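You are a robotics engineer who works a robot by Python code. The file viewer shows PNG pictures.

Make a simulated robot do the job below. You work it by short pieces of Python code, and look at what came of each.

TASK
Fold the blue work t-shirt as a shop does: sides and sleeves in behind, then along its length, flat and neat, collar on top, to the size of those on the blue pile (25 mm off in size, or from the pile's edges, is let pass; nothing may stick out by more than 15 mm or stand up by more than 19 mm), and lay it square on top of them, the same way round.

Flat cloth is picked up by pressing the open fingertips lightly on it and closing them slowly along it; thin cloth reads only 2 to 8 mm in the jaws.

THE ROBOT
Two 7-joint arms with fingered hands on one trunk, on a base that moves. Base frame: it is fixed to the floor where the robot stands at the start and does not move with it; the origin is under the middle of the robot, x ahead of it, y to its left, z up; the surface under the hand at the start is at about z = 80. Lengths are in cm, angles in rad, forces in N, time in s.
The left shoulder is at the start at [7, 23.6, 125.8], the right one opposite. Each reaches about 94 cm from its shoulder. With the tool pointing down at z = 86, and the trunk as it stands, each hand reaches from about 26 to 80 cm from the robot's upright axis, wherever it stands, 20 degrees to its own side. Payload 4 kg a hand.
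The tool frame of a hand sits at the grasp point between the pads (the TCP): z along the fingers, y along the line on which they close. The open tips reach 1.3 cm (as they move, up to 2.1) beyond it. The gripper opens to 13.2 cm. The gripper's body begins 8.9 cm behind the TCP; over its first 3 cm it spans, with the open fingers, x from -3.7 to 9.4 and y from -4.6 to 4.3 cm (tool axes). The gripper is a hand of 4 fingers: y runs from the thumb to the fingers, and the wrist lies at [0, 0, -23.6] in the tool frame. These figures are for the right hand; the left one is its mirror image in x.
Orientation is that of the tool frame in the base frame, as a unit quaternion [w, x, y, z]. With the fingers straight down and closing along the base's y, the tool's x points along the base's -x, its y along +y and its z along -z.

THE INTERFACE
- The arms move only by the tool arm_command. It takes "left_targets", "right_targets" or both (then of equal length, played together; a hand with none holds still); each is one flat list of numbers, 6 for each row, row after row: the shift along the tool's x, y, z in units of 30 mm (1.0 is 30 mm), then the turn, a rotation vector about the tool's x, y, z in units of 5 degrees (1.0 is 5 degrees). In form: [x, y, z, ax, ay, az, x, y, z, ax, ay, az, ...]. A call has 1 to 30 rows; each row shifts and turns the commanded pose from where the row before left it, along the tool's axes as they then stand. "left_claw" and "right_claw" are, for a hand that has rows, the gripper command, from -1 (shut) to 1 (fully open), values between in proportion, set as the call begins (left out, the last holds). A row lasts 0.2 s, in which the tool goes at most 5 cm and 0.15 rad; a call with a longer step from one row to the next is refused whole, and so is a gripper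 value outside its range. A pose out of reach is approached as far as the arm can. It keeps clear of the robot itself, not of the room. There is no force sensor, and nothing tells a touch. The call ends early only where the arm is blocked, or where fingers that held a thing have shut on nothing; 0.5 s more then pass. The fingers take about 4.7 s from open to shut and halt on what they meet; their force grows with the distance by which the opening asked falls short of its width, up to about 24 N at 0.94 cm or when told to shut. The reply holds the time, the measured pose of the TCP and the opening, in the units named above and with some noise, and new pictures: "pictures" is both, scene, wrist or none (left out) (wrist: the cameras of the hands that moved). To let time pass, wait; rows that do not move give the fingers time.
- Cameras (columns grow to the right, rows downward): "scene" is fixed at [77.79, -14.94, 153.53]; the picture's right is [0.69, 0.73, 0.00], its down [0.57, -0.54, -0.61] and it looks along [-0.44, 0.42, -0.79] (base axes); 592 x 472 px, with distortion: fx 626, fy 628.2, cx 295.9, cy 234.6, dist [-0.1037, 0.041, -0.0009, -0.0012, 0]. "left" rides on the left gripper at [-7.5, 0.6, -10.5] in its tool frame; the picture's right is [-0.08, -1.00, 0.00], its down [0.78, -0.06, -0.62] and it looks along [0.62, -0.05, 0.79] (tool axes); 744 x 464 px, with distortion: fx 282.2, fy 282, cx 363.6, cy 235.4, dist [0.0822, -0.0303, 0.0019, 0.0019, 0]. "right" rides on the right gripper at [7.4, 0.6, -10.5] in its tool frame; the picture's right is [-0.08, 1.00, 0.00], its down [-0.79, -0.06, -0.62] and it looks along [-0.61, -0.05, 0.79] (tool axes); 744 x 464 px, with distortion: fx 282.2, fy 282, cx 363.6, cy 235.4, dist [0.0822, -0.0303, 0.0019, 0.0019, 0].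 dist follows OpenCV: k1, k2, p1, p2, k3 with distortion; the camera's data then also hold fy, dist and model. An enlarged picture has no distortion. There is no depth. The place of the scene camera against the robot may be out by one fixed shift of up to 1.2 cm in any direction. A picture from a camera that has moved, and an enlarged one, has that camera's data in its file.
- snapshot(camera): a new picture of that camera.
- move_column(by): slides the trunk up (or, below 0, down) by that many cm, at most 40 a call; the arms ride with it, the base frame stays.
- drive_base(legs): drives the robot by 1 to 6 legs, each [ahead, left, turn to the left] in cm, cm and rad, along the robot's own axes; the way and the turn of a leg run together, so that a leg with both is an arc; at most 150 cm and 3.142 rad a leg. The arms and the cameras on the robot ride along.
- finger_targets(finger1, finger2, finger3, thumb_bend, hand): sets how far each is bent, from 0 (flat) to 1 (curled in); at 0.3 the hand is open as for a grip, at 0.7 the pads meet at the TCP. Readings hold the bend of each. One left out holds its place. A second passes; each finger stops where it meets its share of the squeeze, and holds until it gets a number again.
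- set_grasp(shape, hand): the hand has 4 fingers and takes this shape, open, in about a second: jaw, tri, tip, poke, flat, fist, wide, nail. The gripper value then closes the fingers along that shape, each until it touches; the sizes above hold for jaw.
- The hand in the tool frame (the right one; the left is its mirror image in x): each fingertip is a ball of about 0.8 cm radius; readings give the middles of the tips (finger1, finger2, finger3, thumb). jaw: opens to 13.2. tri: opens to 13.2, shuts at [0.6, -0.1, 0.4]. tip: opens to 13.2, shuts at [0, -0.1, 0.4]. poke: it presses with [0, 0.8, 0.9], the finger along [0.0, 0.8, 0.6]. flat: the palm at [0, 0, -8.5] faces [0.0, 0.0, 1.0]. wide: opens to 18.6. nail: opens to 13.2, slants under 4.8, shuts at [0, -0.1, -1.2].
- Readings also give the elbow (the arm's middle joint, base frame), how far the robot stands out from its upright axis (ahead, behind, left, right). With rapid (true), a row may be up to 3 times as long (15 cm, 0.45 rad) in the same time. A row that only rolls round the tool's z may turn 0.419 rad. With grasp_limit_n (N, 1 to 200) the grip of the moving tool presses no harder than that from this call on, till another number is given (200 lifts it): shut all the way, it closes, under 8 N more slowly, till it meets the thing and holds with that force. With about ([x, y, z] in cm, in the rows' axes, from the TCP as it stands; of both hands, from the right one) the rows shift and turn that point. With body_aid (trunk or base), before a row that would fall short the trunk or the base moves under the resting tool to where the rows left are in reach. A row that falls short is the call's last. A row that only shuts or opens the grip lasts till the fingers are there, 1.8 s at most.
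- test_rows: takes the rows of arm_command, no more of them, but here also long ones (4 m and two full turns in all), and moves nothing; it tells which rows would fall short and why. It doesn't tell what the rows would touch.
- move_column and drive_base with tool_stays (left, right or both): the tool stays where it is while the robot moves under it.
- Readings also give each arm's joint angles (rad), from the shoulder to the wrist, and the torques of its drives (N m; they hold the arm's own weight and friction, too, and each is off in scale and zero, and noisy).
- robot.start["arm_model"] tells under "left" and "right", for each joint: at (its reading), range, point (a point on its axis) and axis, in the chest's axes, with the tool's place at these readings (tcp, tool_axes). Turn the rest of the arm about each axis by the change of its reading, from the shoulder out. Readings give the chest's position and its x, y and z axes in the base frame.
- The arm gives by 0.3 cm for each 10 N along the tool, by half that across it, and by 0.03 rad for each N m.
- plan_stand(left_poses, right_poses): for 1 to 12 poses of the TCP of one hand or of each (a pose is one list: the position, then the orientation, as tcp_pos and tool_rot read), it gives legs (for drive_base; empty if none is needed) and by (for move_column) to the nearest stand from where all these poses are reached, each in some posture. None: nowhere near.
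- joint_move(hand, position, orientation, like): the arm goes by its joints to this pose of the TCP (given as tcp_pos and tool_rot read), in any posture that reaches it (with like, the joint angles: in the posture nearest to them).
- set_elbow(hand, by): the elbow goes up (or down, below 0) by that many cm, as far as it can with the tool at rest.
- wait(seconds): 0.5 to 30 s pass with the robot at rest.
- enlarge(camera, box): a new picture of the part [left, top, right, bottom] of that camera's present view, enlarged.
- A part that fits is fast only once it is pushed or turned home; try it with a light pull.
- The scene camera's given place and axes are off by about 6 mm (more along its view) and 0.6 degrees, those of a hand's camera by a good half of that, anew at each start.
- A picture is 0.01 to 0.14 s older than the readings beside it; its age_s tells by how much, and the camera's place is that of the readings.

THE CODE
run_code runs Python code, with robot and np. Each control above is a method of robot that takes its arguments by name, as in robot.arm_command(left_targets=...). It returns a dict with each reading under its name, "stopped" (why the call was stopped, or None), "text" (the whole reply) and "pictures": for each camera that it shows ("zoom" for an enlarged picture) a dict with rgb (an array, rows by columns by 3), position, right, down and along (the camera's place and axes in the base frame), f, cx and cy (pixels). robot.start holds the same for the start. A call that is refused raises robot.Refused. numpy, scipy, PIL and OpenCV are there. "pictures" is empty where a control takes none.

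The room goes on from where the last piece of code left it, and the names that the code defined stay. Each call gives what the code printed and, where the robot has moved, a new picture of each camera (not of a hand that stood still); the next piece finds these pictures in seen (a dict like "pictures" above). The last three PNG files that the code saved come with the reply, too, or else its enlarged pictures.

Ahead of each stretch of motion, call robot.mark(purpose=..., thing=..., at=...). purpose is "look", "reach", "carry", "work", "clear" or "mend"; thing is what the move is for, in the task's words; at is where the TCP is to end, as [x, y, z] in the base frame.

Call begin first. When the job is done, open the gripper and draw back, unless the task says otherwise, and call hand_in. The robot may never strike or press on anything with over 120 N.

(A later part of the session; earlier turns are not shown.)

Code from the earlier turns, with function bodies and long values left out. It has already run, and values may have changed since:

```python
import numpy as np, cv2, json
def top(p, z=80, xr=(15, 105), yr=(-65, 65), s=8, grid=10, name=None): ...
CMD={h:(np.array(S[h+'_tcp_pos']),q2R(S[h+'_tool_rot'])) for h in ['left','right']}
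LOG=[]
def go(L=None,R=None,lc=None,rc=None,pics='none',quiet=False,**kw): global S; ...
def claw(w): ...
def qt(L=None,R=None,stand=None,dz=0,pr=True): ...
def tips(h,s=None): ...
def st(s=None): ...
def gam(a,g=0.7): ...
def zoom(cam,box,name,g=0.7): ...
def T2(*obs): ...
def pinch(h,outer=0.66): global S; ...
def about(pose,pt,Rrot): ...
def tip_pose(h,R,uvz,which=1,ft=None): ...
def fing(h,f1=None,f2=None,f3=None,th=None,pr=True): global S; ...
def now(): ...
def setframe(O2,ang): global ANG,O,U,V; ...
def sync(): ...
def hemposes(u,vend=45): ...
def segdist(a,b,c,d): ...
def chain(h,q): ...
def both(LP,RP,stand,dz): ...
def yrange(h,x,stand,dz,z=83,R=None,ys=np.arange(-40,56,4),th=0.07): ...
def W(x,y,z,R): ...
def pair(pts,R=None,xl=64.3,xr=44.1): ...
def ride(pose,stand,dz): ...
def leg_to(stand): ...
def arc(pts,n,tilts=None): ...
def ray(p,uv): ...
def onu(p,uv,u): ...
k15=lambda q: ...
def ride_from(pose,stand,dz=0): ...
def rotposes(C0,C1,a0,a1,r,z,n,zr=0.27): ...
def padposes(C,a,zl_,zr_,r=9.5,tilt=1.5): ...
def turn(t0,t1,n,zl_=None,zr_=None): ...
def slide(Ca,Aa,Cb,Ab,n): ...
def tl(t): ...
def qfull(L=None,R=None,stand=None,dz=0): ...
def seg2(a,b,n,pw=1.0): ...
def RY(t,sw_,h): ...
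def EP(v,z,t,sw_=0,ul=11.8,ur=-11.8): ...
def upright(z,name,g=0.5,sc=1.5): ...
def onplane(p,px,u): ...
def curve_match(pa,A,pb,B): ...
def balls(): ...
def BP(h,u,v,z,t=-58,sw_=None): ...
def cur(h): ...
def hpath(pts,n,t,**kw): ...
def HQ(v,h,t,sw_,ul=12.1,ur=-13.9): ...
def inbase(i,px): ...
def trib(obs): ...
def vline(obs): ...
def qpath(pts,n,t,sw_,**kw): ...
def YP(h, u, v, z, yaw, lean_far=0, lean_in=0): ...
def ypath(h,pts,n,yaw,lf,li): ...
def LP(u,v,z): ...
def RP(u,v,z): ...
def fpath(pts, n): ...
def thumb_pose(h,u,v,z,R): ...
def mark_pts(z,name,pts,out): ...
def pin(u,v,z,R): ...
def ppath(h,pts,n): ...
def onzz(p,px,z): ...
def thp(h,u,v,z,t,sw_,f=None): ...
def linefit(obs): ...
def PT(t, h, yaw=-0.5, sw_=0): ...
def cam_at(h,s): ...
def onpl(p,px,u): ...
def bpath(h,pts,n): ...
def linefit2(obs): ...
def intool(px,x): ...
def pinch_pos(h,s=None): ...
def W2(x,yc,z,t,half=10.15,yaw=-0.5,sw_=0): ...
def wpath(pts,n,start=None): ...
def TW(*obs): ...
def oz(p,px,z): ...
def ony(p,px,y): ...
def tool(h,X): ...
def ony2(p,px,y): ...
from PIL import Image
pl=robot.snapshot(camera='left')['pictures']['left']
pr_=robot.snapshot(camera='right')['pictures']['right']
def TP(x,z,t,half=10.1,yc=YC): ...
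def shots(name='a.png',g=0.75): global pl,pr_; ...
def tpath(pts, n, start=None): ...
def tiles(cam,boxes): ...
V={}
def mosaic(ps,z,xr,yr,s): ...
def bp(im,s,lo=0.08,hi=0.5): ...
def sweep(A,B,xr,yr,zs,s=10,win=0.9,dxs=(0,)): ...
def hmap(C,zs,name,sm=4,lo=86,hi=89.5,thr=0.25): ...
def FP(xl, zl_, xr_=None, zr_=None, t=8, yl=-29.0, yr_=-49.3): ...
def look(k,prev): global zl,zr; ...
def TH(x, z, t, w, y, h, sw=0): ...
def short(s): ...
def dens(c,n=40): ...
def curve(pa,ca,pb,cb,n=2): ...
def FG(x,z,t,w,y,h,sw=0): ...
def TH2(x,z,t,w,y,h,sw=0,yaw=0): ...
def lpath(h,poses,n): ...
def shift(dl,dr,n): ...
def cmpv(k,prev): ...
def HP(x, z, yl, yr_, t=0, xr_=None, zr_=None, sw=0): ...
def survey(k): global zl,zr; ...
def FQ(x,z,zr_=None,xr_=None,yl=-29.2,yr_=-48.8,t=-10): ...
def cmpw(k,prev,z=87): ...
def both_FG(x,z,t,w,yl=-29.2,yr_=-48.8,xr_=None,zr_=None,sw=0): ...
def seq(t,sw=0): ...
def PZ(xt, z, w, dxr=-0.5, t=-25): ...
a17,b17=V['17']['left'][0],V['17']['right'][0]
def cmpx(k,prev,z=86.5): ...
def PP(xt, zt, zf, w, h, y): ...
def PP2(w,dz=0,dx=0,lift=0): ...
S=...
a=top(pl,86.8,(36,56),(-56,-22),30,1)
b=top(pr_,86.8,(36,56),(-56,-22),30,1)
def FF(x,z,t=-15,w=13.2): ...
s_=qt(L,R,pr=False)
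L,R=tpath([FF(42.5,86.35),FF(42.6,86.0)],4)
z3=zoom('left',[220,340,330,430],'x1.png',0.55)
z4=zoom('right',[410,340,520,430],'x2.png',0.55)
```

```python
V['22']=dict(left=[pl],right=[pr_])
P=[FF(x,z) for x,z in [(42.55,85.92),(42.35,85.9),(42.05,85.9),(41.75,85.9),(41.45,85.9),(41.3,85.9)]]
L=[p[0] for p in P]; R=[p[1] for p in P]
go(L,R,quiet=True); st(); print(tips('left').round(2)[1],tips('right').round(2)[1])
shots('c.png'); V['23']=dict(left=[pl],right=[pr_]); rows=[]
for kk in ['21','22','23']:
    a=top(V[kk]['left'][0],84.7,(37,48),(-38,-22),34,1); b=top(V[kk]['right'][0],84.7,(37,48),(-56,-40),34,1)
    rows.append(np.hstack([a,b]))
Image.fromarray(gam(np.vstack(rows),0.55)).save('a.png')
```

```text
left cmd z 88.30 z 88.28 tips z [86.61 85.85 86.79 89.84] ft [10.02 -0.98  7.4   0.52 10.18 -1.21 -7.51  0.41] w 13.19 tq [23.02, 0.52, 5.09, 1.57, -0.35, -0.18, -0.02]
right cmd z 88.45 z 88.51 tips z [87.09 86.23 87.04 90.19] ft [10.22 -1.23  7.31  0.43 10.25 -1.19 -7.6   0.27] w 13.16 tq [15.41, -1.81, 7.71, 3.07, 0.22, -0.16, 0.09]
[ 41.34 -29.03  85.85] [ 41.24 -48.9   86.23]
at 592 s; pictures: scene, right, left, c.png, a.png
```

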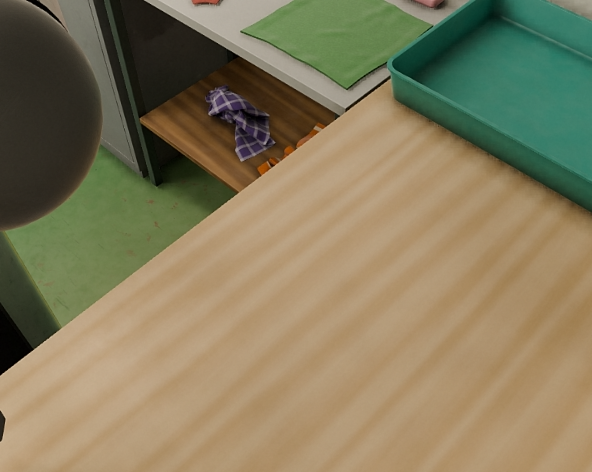

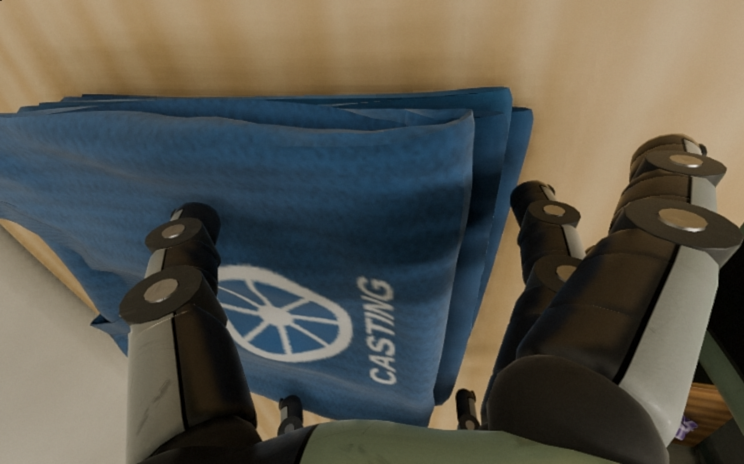

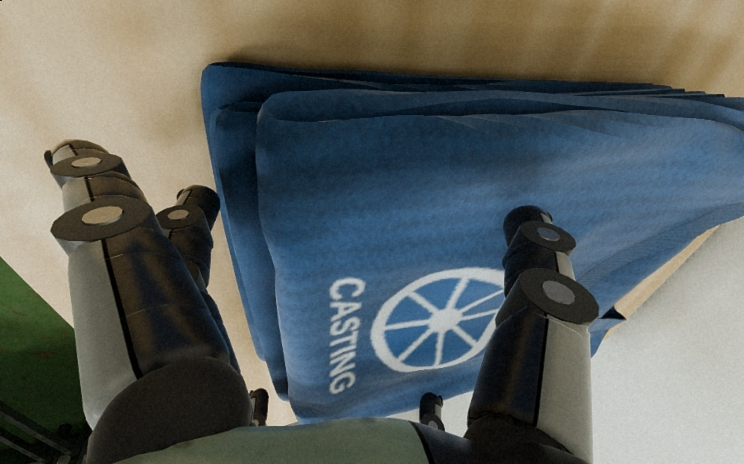

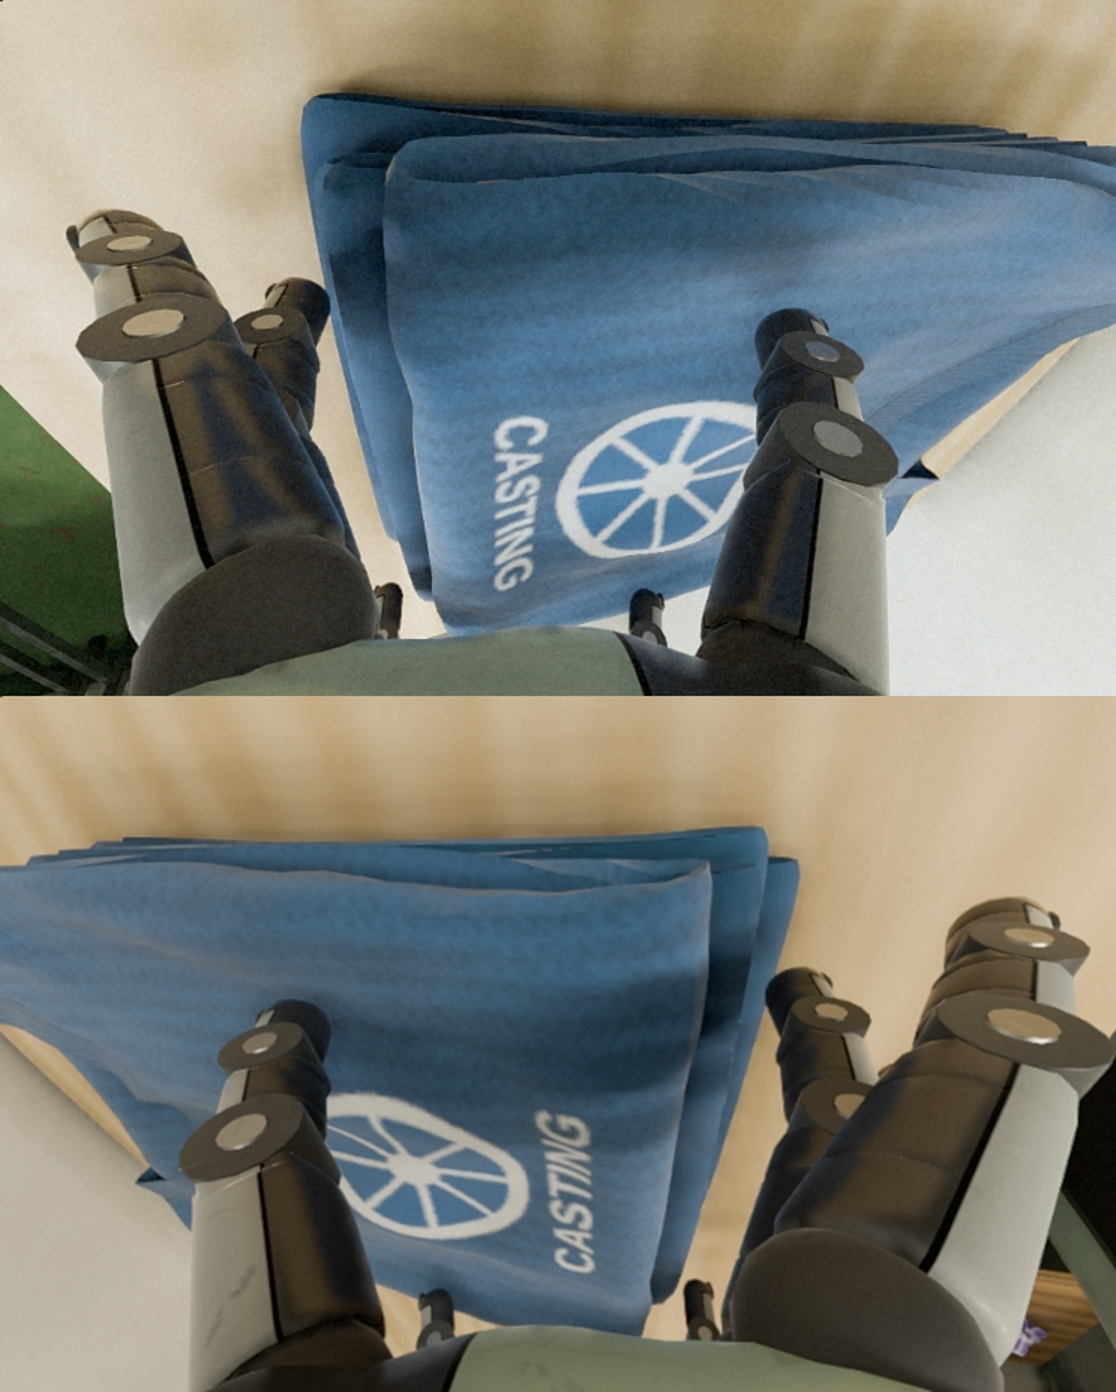

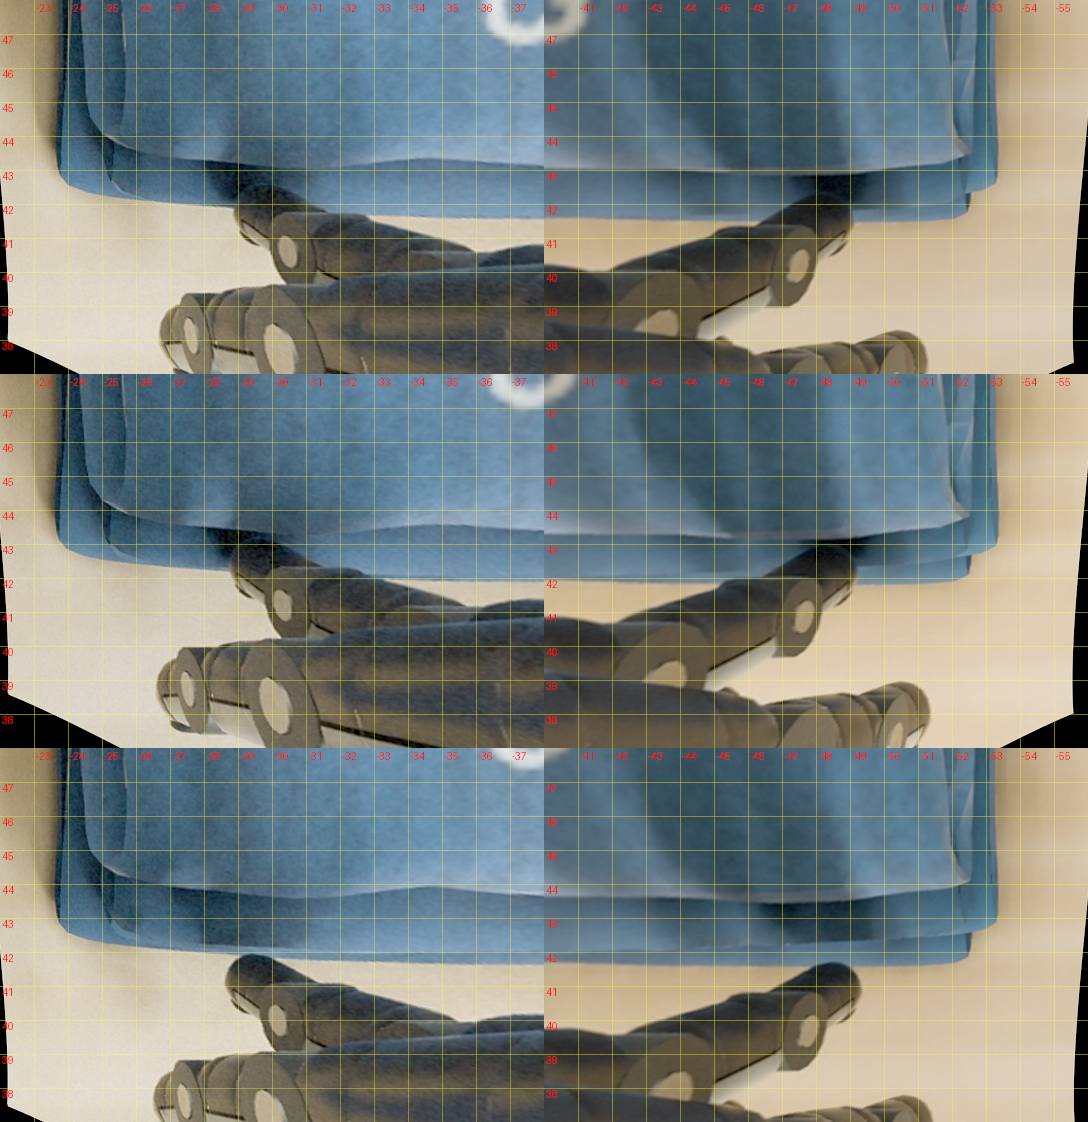

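```python
print('mine L',[oz(pl,q,86.7) for q in [(385,190),(391,280),(412,400)]],'R',[oz(pr_,q,86.7) for q in [(710,880-696),(703,990-696),(675,1130-696)]])
def PN(w,dz=0,dx=0,t=-4,dxr=None):
    dxr=dx if dxr is None else dxr
    return [TH(47.5+dx,87.4+dz,t,w,-29.2,'left',0),TH(47.2+dxr,87.7+dz,t,w,-48.8,'right',0)]
n=18
L,R=tpath([FF(40.6,89.5),PN(6.5,5.5,0.3,-8),PN(3.8,4.2,0,-4)],n)
L2,R2=tpath([PN(3.8,0)],6,start=[L[-1],R[-1]])
s_=qt(L+L2,R+R2,pr=False); print(short(s_))
ww=np.clip(13.2-2.8*0.2*np.arange(1,n+1),3.8,None)
print(np.array([np.r_[(p+Rm@np.array([0,w/2+.8,.5]))[[0,2]],(p+Rm@np.array([0,-w/2-.95,.4]))[[0,2]]] for (p,Rm),w in zip(L,ww)]).round(1).tolist())
```

```text
mine L [[44.31, -25.33, 86.7], [44.08, -27.81, 86.7], [44.12, -32.57, 86.7]] R [[44.1, -52.61, 86.7], [43.79, -49.48, 86.7], [43.93, -43.26, 86.7]]
every row is in reach
[[41.6, 86.3, 55.5, 90.2], [41.9, 86.9, 55.2, 90.6], [42.2, 87.5, 54.9, 91.1], [42.4, 88.2, 54.6, 91.6], [42.5, 88.9, 54.2, 92.2], [42.5, 89.5, 53.7, 92.7], [42.3, 90.2, 53.0, 93.1], [41.9, 90.7, 52.1, 93.4], [41.4, 91.1, 51.0, 93.5], [40.9, 91.5, 50.0, 93.6], [40.4, 91.7, 49.0, 93.5], [40.1, 91.8, 48.2, 93.3], [40.0, 91.8, 47.6, 93.1], [40.2, 91.7, 47.2, 92.8], [40.7, 91.6, 47.1, 92.4], [41.2, 91.4, 47.2, 92.1], [41.7, 91.2, 47.2, 91.8], [42.0, 91.1, 47.5, 91.6]]
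at 592 s; pictures: scene
```

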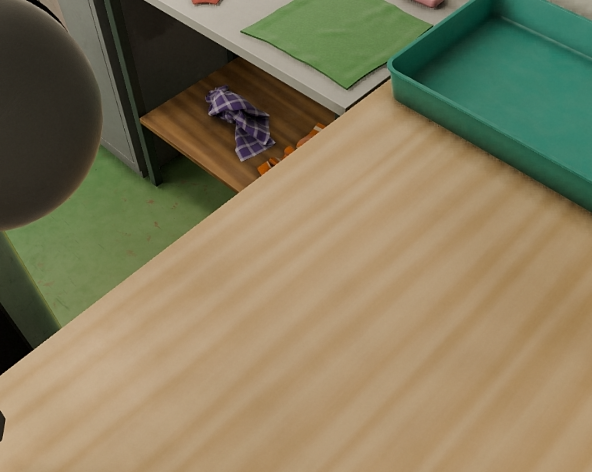

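```python
def PN(w,dz=0,dx=0,t=-4,dxr=None):
    dxr=dx if dxr is None else dxr
    return [TH(47.7+dx,87.4+dz,t,w,-29.2,'left',0),TH(47.4+dxr,87.7+dz,t,w,-48.8,'right',0)]
n=17; ww=np.clip(13.2-2.8*0.2*np.arange(1,n+1),3.8,None)
u=np.arange(1,n+1)/n; sm=lambda v:3*v*v-2*v**3
P=[both_FG(41.3+0.85*sm(a),85.9+4.6*sm(min(1,a*1.5)),-15+11*sm(a),w,xr_=41.2+0.65*sm(a),zr_=86.05+4.7*sm(min(1,a*1.5))) for a,w in zip(u,ww)]
L=[p[0] for p in P]; R=[p[1] for p in P]
L2,R2=tpath([PN(3.8,0)],7,start=[L[-1],R[-1]])
s_=qt(L+L2,R+R2,pr=False); print(short(s_))
if 'every row' in s_:
    robot.mark(purpose='reach',thing='blue work t-shirt: fold end',at=[float(v) for v in R2[-1][0]])
    go(L+L2,R+R2,lc=claw(3.8),rc=claw(3.8),quiet=True); st(); print(tips('left').round(2)[[1,3]],tips('right').round(2)[[1,3]])
    def close_ups(bl=[270,350,400,430],br=[340,350,470,430]):
        global z3,z4
        z3=robot.enlarge(camera='left',box=bl)['pictures']['zoom']; z4=robot.enlarge(camera='right',box=br)['pictures']['zoom']
        Image.fromarray(gam(np.vstack([z3['rgb'],z4['rgb']]),0.55)).save('b.png')
    close_ups(); shots(); V['24']=dict(left=[pl],right=[pr_])
```

```text
every row is in reach
left cmd z 87.58 z 87.71 tips z [88.14 87.05 87.88 87.66] ft [10.29 -1.15  2.69  0.47  9.9  -0.85 -2.87  0.25] w 3.92 tq [21.94, -1.77, 4.91, 1.5, 0.13, 0.15, 0.06]
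right cmd z 87.88 z 88.07 tips z [88.52 87.37 88.51 88.01] ft [10.35 -1.2   2.6   0.51 10.27 -1.21 -2.78  0.27] w 3.82 tq [14.48, -1.83, 6.68, 3.13, 0.01, -0.12, 0.09]
[[ 42.16 -29.06  87.05]
 [ 47.69 -29.09  87.66]] [[ 41.93 -48.78  87.37]
 [ 47.28 -48.8   88.01]]
at 597 s; pictures: scene, right, left, b.png, a.png
```

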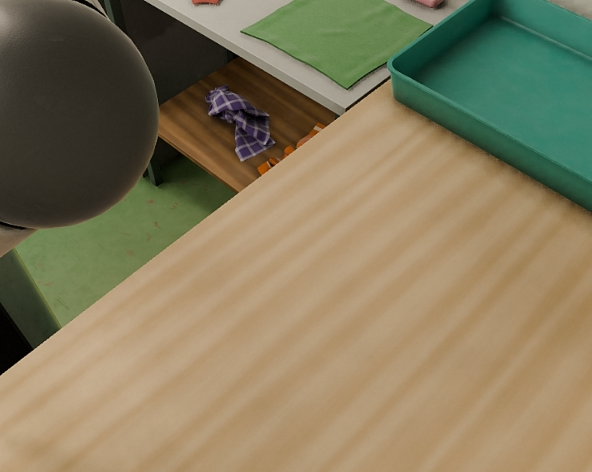

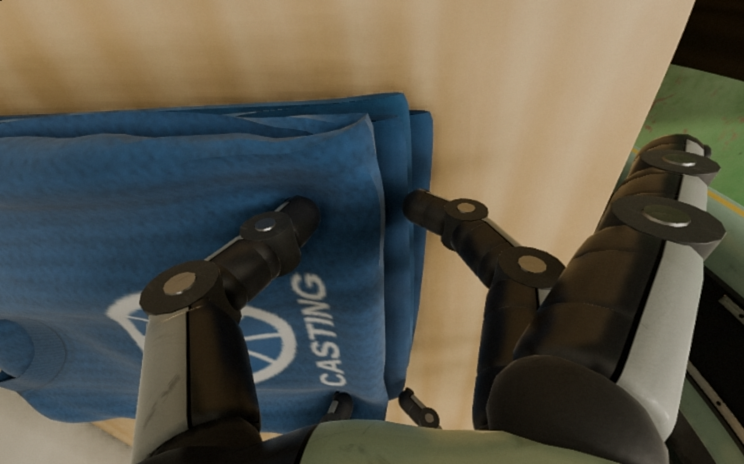

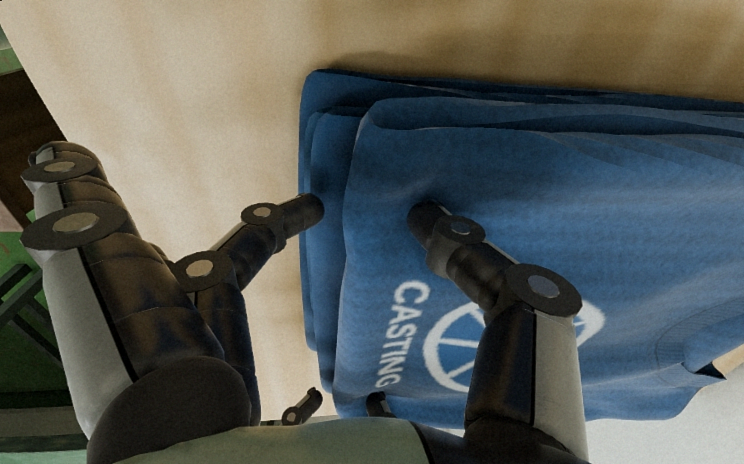

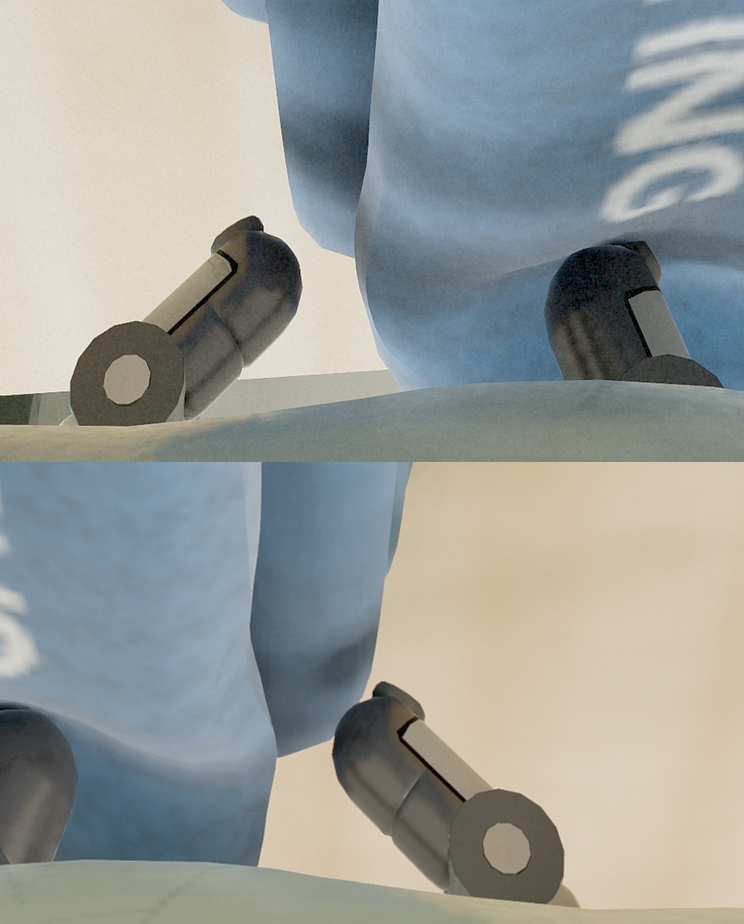

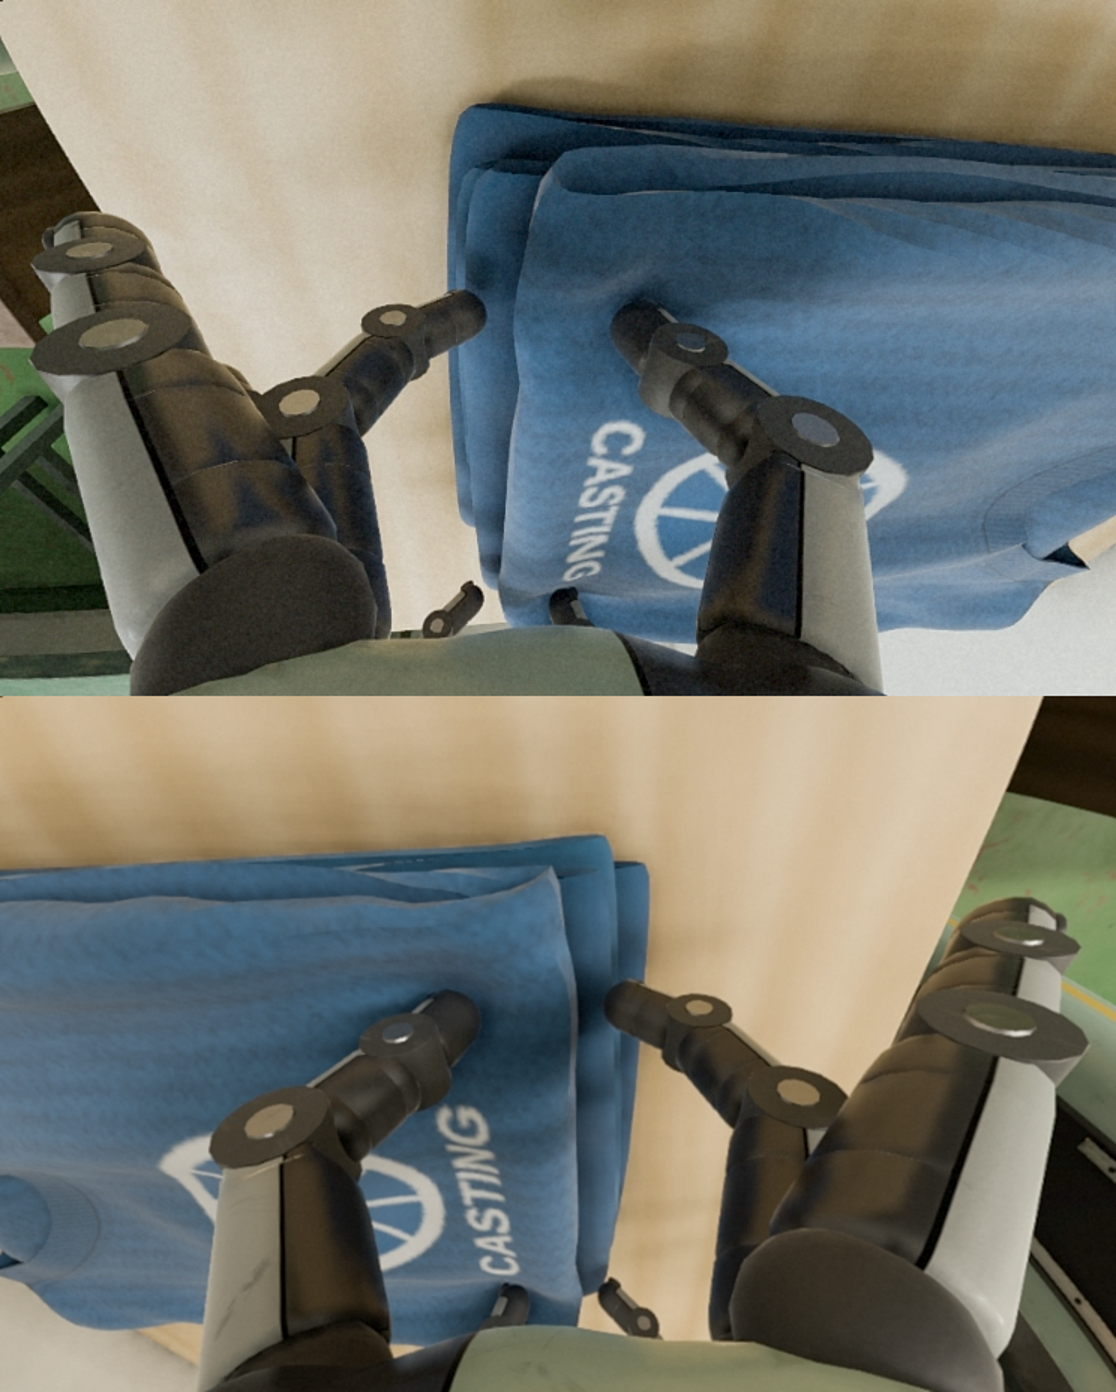

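```python
ws=np.clip(3.8-2.8*0.2*np.arange(1,10),1.1,None)
P=[[PP(47.7,87.42,86.82,w,'left',-29.2),PP(47.4,87.72,86.95,w,'right',-48.8)] for w in ws]
L=[p[0] for p in P]; R=[p[1] for p in P]
s_=qt(L,R,pr=False); print(short(s_))
if 'every row' in s_:
    robot.mark(purpose='work',thing='blue work t-shirt: pinch the fold end',at=[float(v) for v in R[-1][0]])
    go(L,R,lc=-1,rc=-1,quiet=True,grasp_limit_n=12); st(); print(tips('left').round(2)[[1,3]],tips('right').round(2)[[1,3]])
    close_ups(); shots(); V['25']=dict(left=[pl],right=[pr_])
    zl=zoom('left',[270,100,470,280],'c.png',0.55)
```

```text
every row is in reach
left cmd z 87.54 z 87.69 tips z [86.56 87.15 86.57 87.58] ft [ 9.4  -0.49  1.    0.37  9.41 -0.48 -1.12  0.31] w 0.86 tq [21.79, -0.2, 4.61, 0.22, -0.21, -0.06, 0.0]
right cmd z 87.75 z 87.95 tips z [86.33 87.38 86.26 87.82] ft [ 9.51 -0.61  0.72  0.41  9.41 -0.52 -1.26  0.44] w 0.38 tq [13.09, -1.1, 5.96, 3.63, 0.04, 0.15, 0.04]
[[ 45.22 -29.08  87.15]
 [ 47.3  -29.15  87.58]] [[ 45.3  -48.77  87.38]
 [ 47.23 -48.79  87.82]]
at 601 s; pictures: scene, right, left, b.png, a.png, c.png
```

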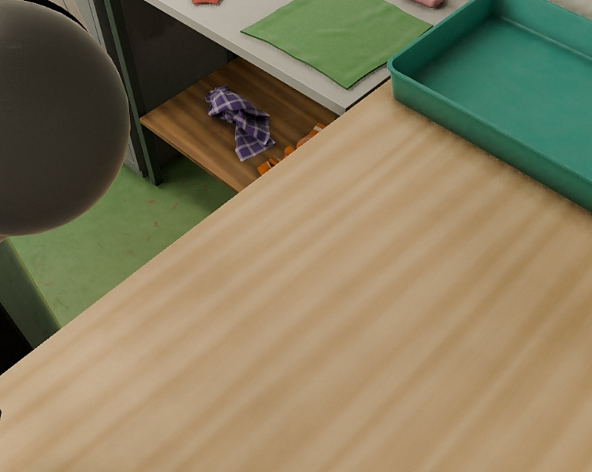

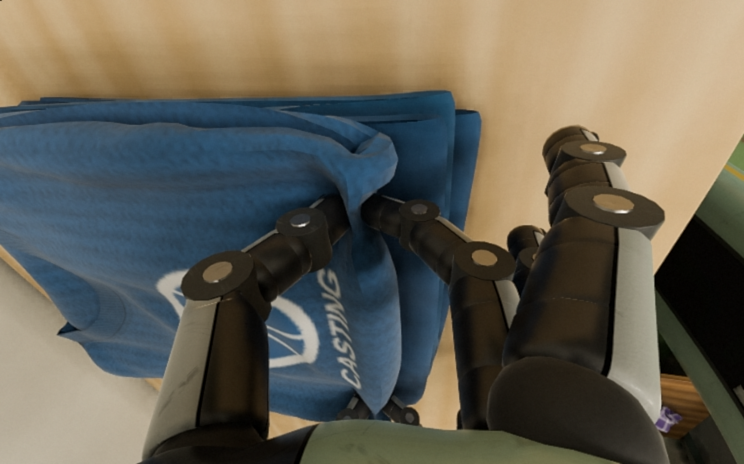

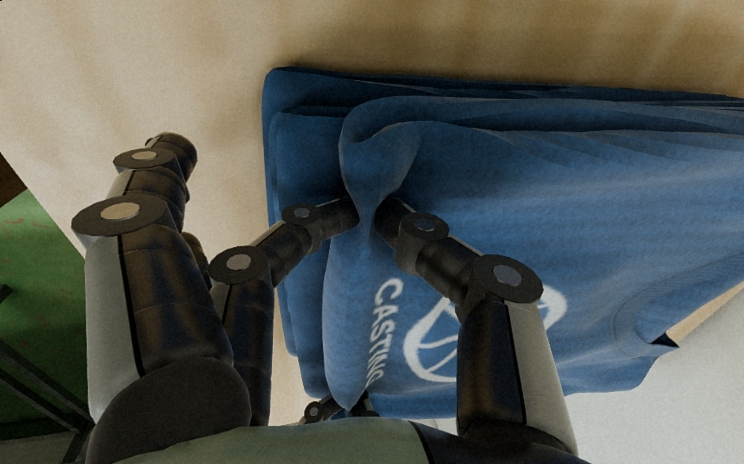

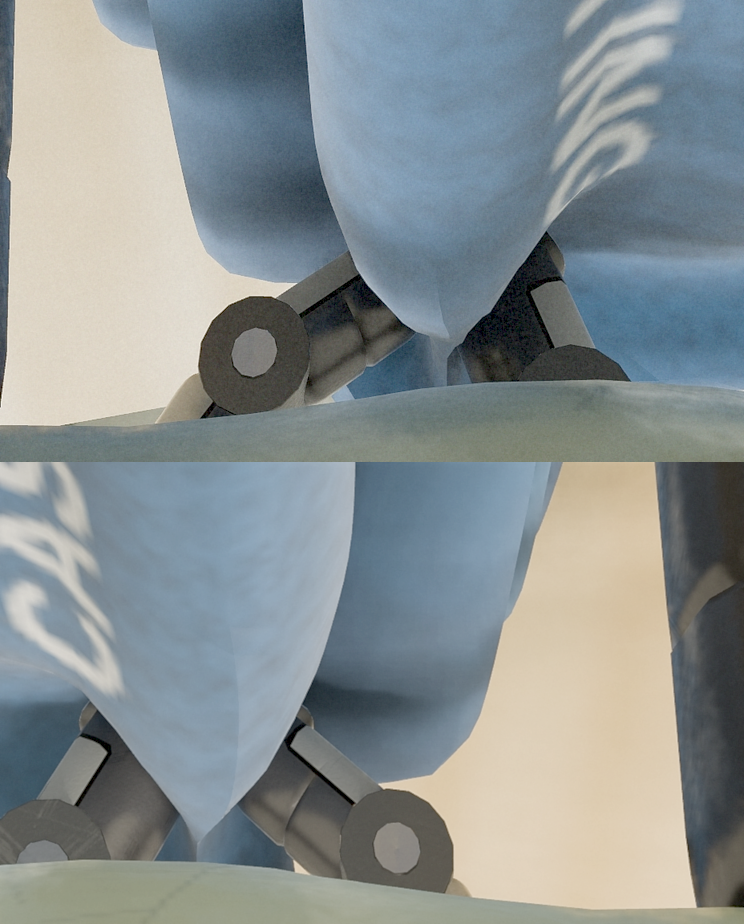

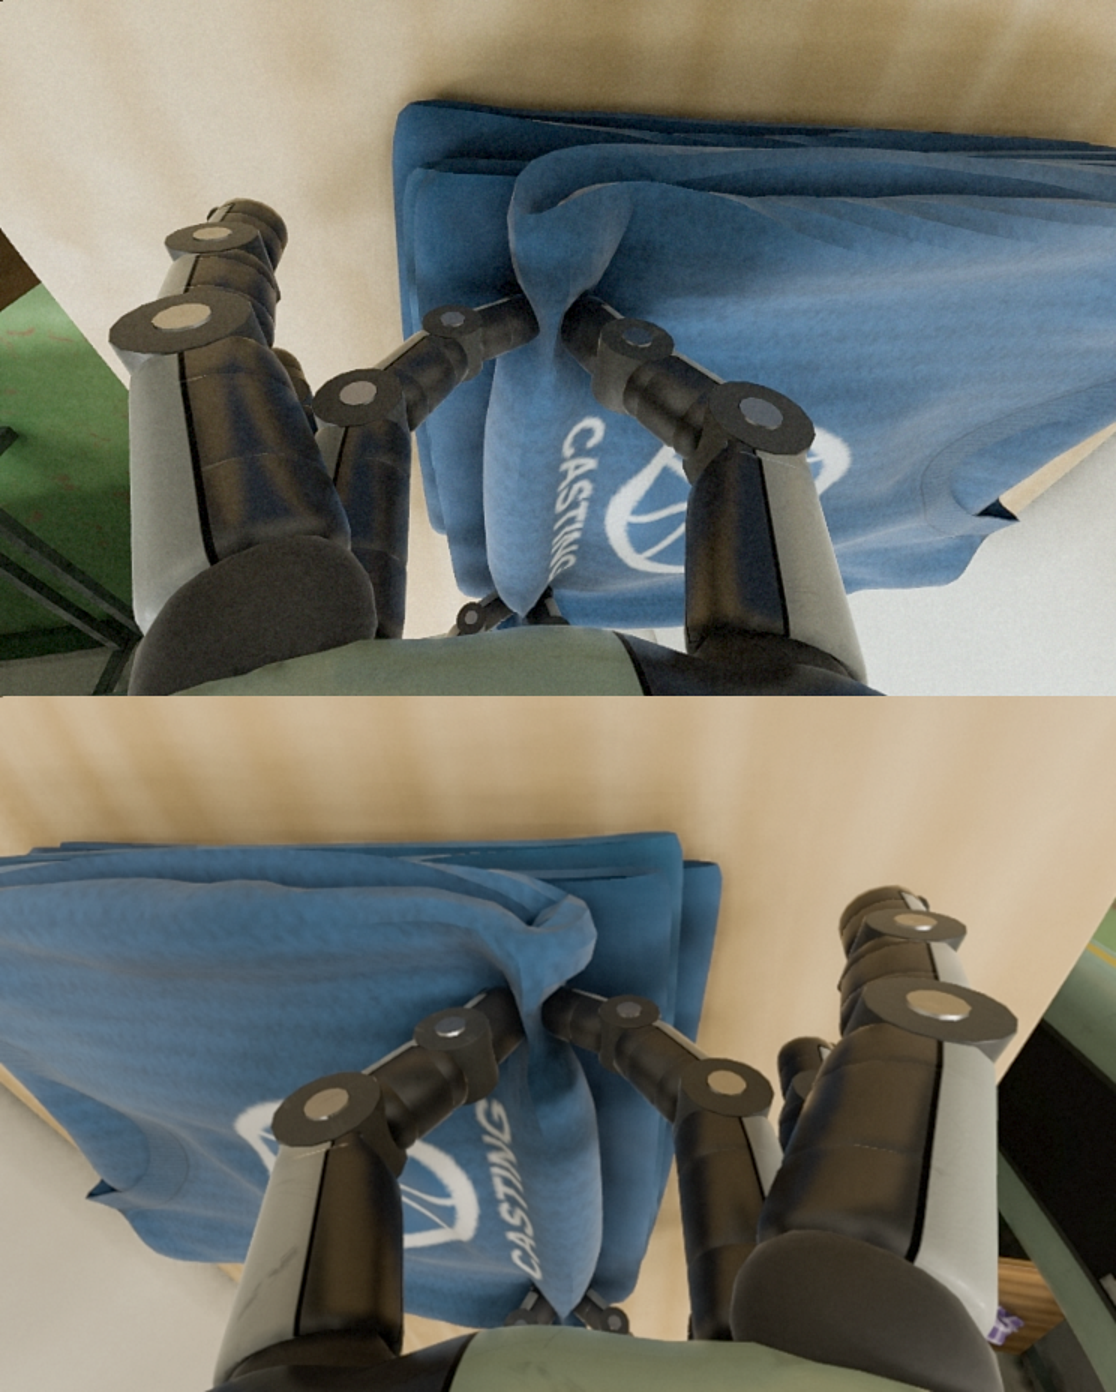

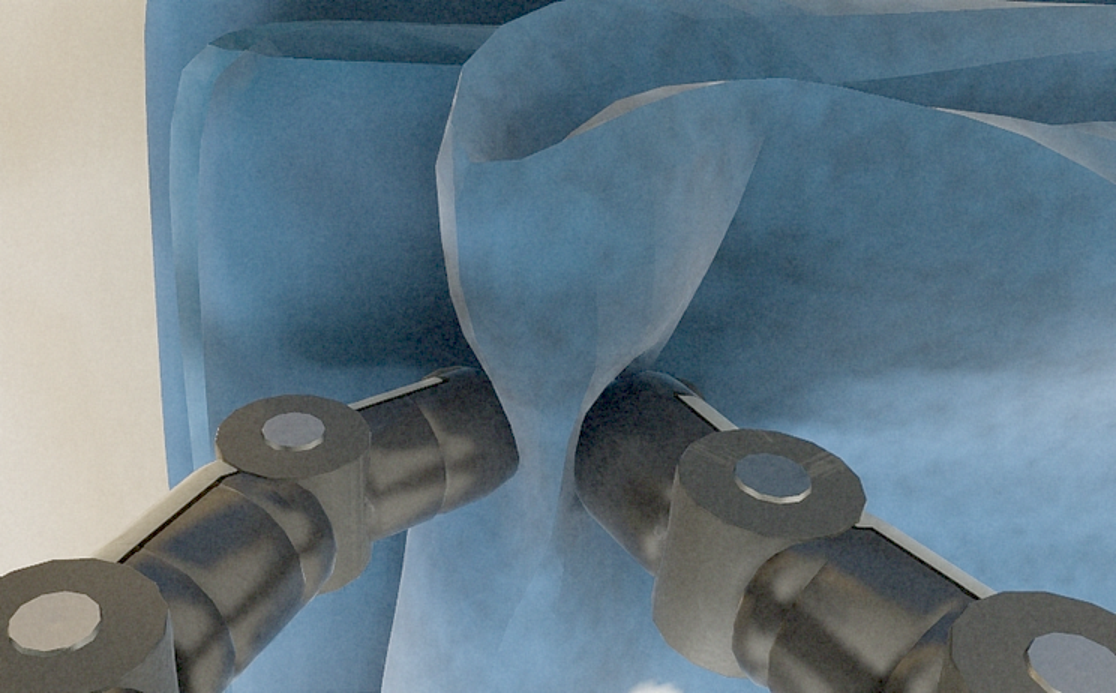

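```python
pL,RL=CMD['left']; pR,RR=CMD['right']
dz=[0.3,0.6,0.8,0.85,0.85,0.85,0.85,0.85,0.85]; fx=[0,0.03,0.12,0.28,0.47,0.66,0.83,0.95,1]
L=[(pL+np.array([-2.0*f,0,z]),RL) for f,z in zip(fx,dz)]; R=[(pR+np.array([-1.7*f,0,z]),RR) for f,z in zip(fx,dz)]
robot.mark(purpose='carry',thing='blue work t-shirt: draw it square onto the pile',at=[float(v) for v in R[-1][0]])
go(L,R,quiet=True); st()
def cmpy(k,prev):
    shots('c.png'); V[k]=dict(left=[pl],right=[pr_]); rows=[]
    for kk in [prev,k]:
        a=top(V[kk]['left'][0],87.3,(38,84),(-56,-22),12,2); b=top(V[kk]['right'][0],87.3,(38,84),(-56,-22),12,2)
        rows.append(np.hstack([a,b]))
    Image.fromarray(gam(np.vstack(rows),0.55)).save('a.png')
cmpy('26','25')
```

```text
left cmd z 88.39 z 88.37 tips z [86.7  87.85 86.96 88.25] ft [ 7.75  0.37  0.89  0.38  8.68 -0.04 -1.12  0.31] w 0.81 tq [22.01, -0.62, 5.17, 2.12, -0.19, 0.13, 0.05]
right cmd z 88.60 z 88.67 tips z [86.51 88.11 86.56 88.63] ft [ 7.96  0.36  0.72  0.41  7.75  0.35 -1.27  0.34] w 0.34 tq [14.49, -0.96, 6.93, 4.11, 0.11, -0.07, 0.07]
at 604 s; pictures: scene, right, left, c.png, a.png
```

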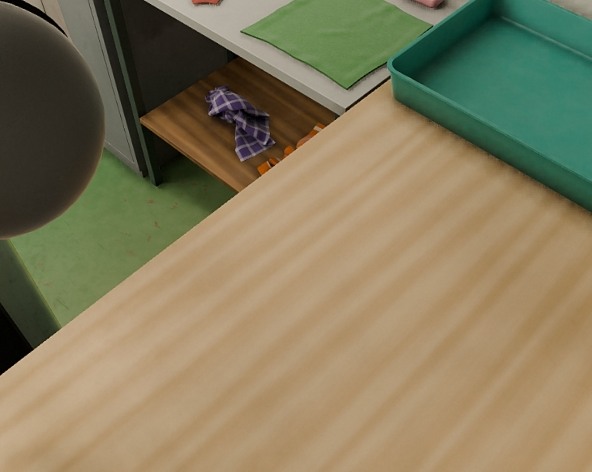

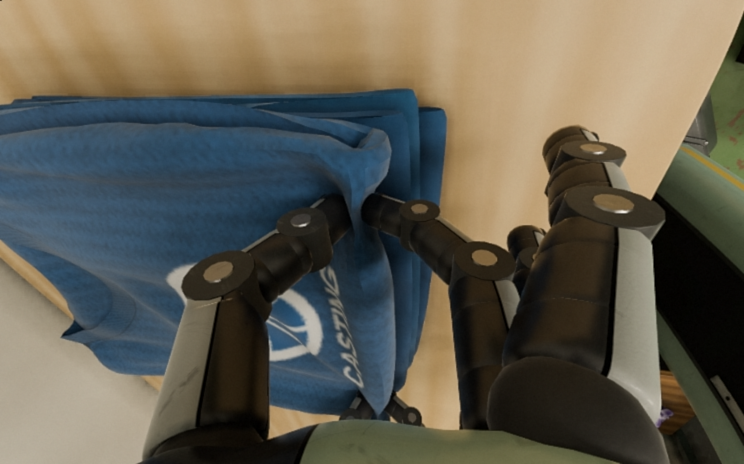

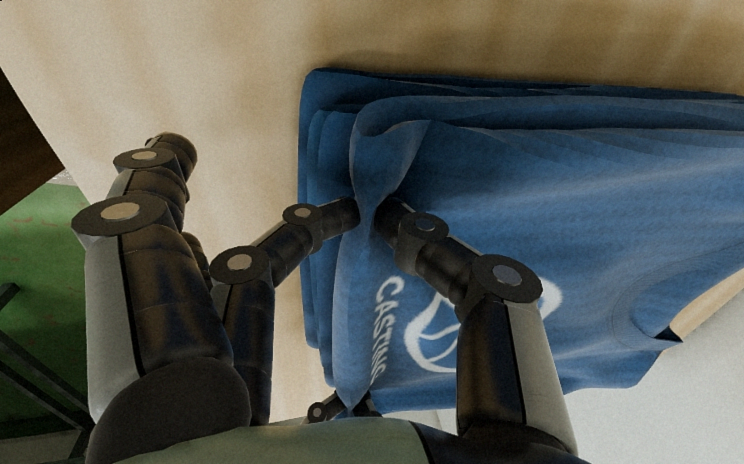

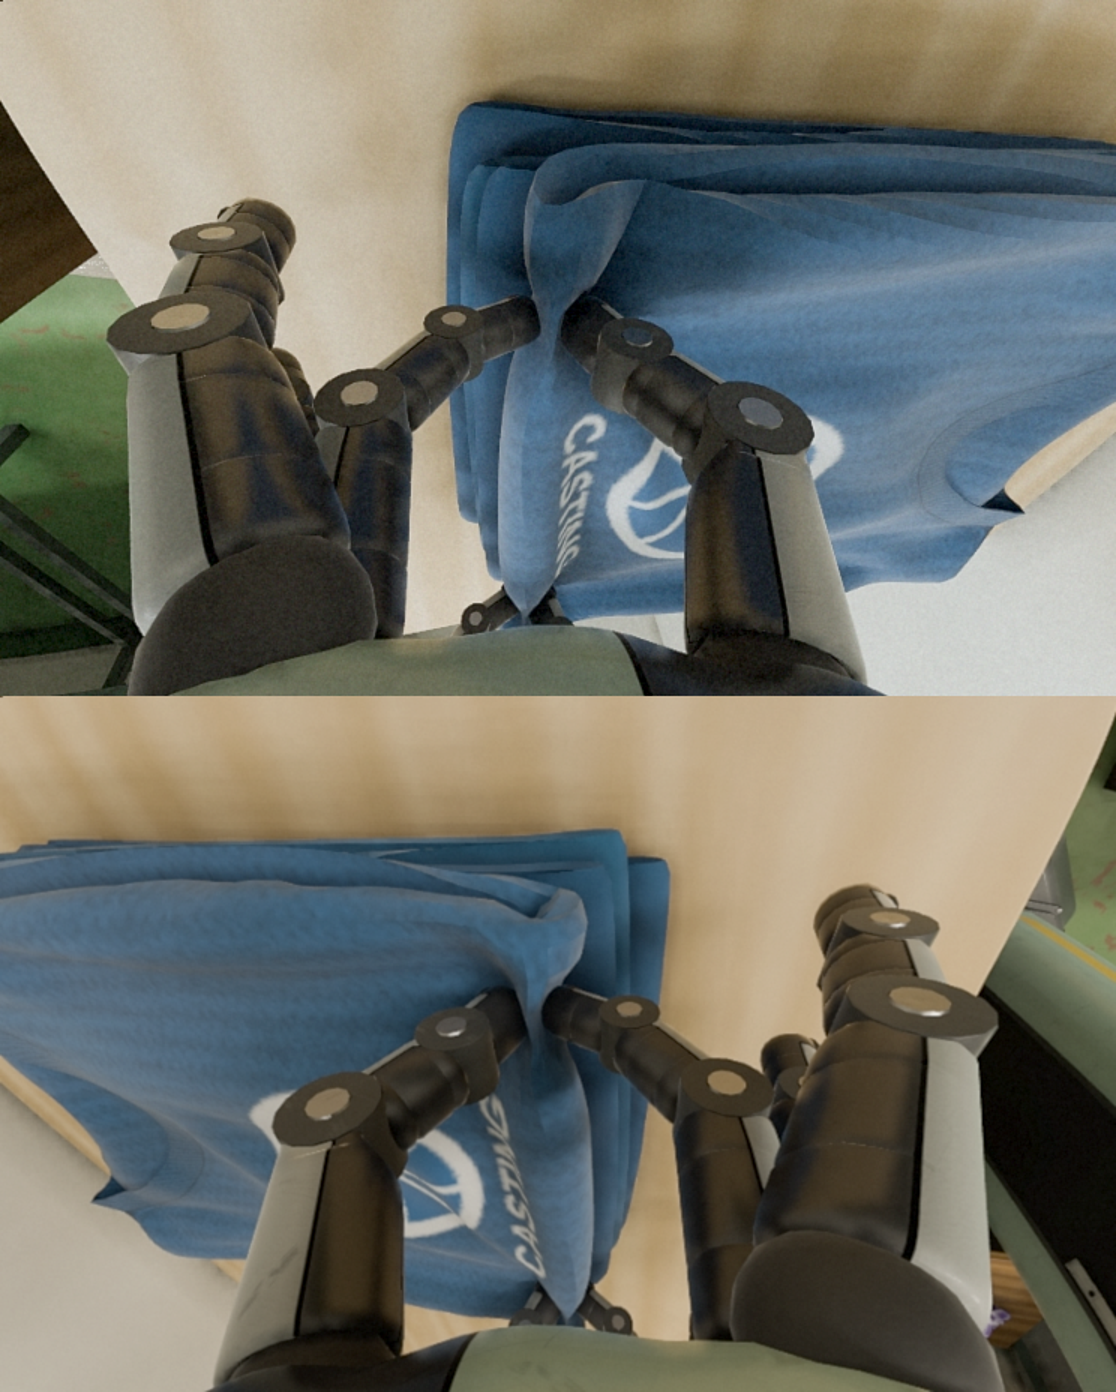

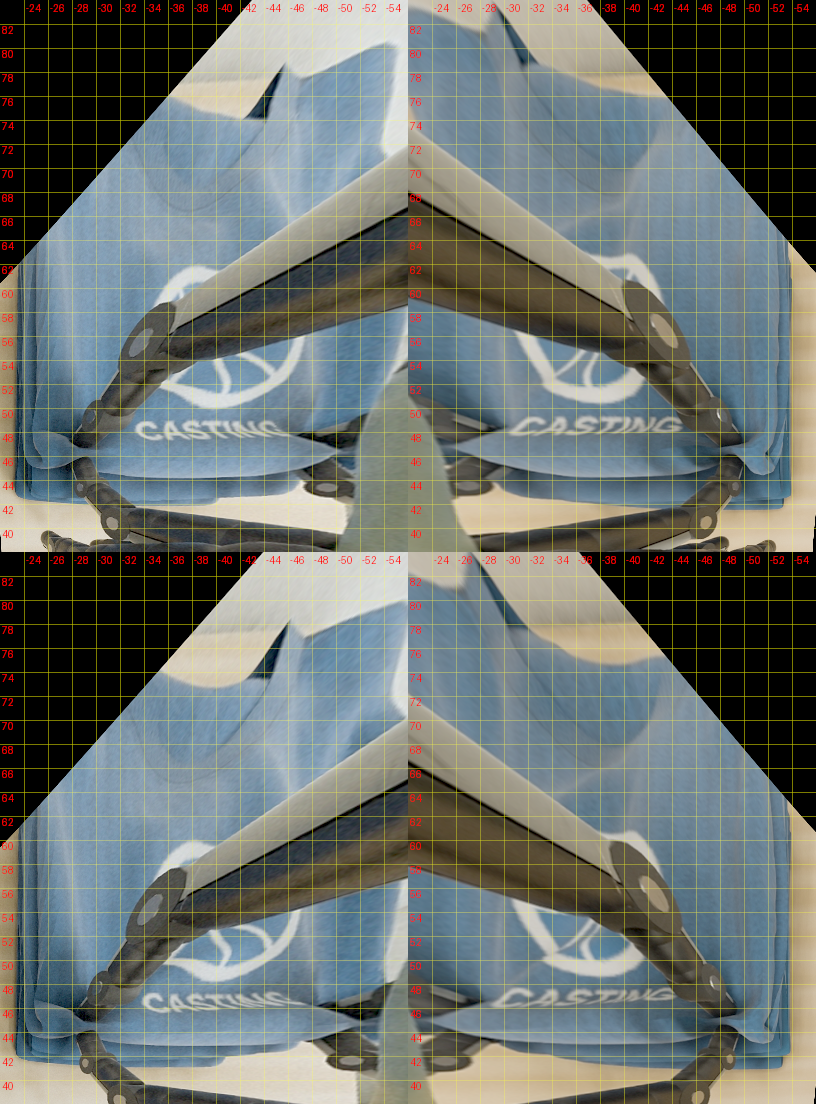

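```python
print(V.keys())
st()
```

```text
dict_keys(['0', '1', '2', '3', '4', '5', '6', '7', '8', '9', '10', '11', '12', '13', '14', '15', '16', '17', '18', '19', '20', '21', '22', '23', '24', '25', '26'])
left cmd z 88.39 z 88.37 tips z [86.7  87.85 86.96 88.25] ft [ 7.75  0.37  0.89  0.38  8.68 -0.04 -1.12  0.31] w 0.81 tq [22.01, -0.62, 5.17, 2.12, -0.19, 0.13, 0.05]
right cmd z 88.60 z 88.67 tips z [86.51 88.11 86.56 88.63] ft [ 7.96  0.36  0.72  0.41  7.75  0.35 -1.27  0.34] w 0.34 tq [14.49, -0.96, 6.93, 4.11, 0.11, -0.07, 0.07]
at 604 s; pictures: none, as the robot has not moved
```

```python
shots('c.png')
rows=[]
for kk in ['25','26']:
    a=top(V[kk]['left'][0],87.3,(38,84),(-56,-22),14,2); b=top(V[kk]['right'][0],87.3,(38,84),(-56,-22),14,2)
    rows.append(np.hstack([a,b]))
Image.fromarray(gam(np.vstack(rows),0.55)).save('a.png')
sc=robot.snapshot(camera='scene')['pictures']['scene']; Image.fromarray(sc['rgb']).resize((1184,944)).save('b.png')
```

```text
at 604 s; pictures: c.png, a.png, b.png
```

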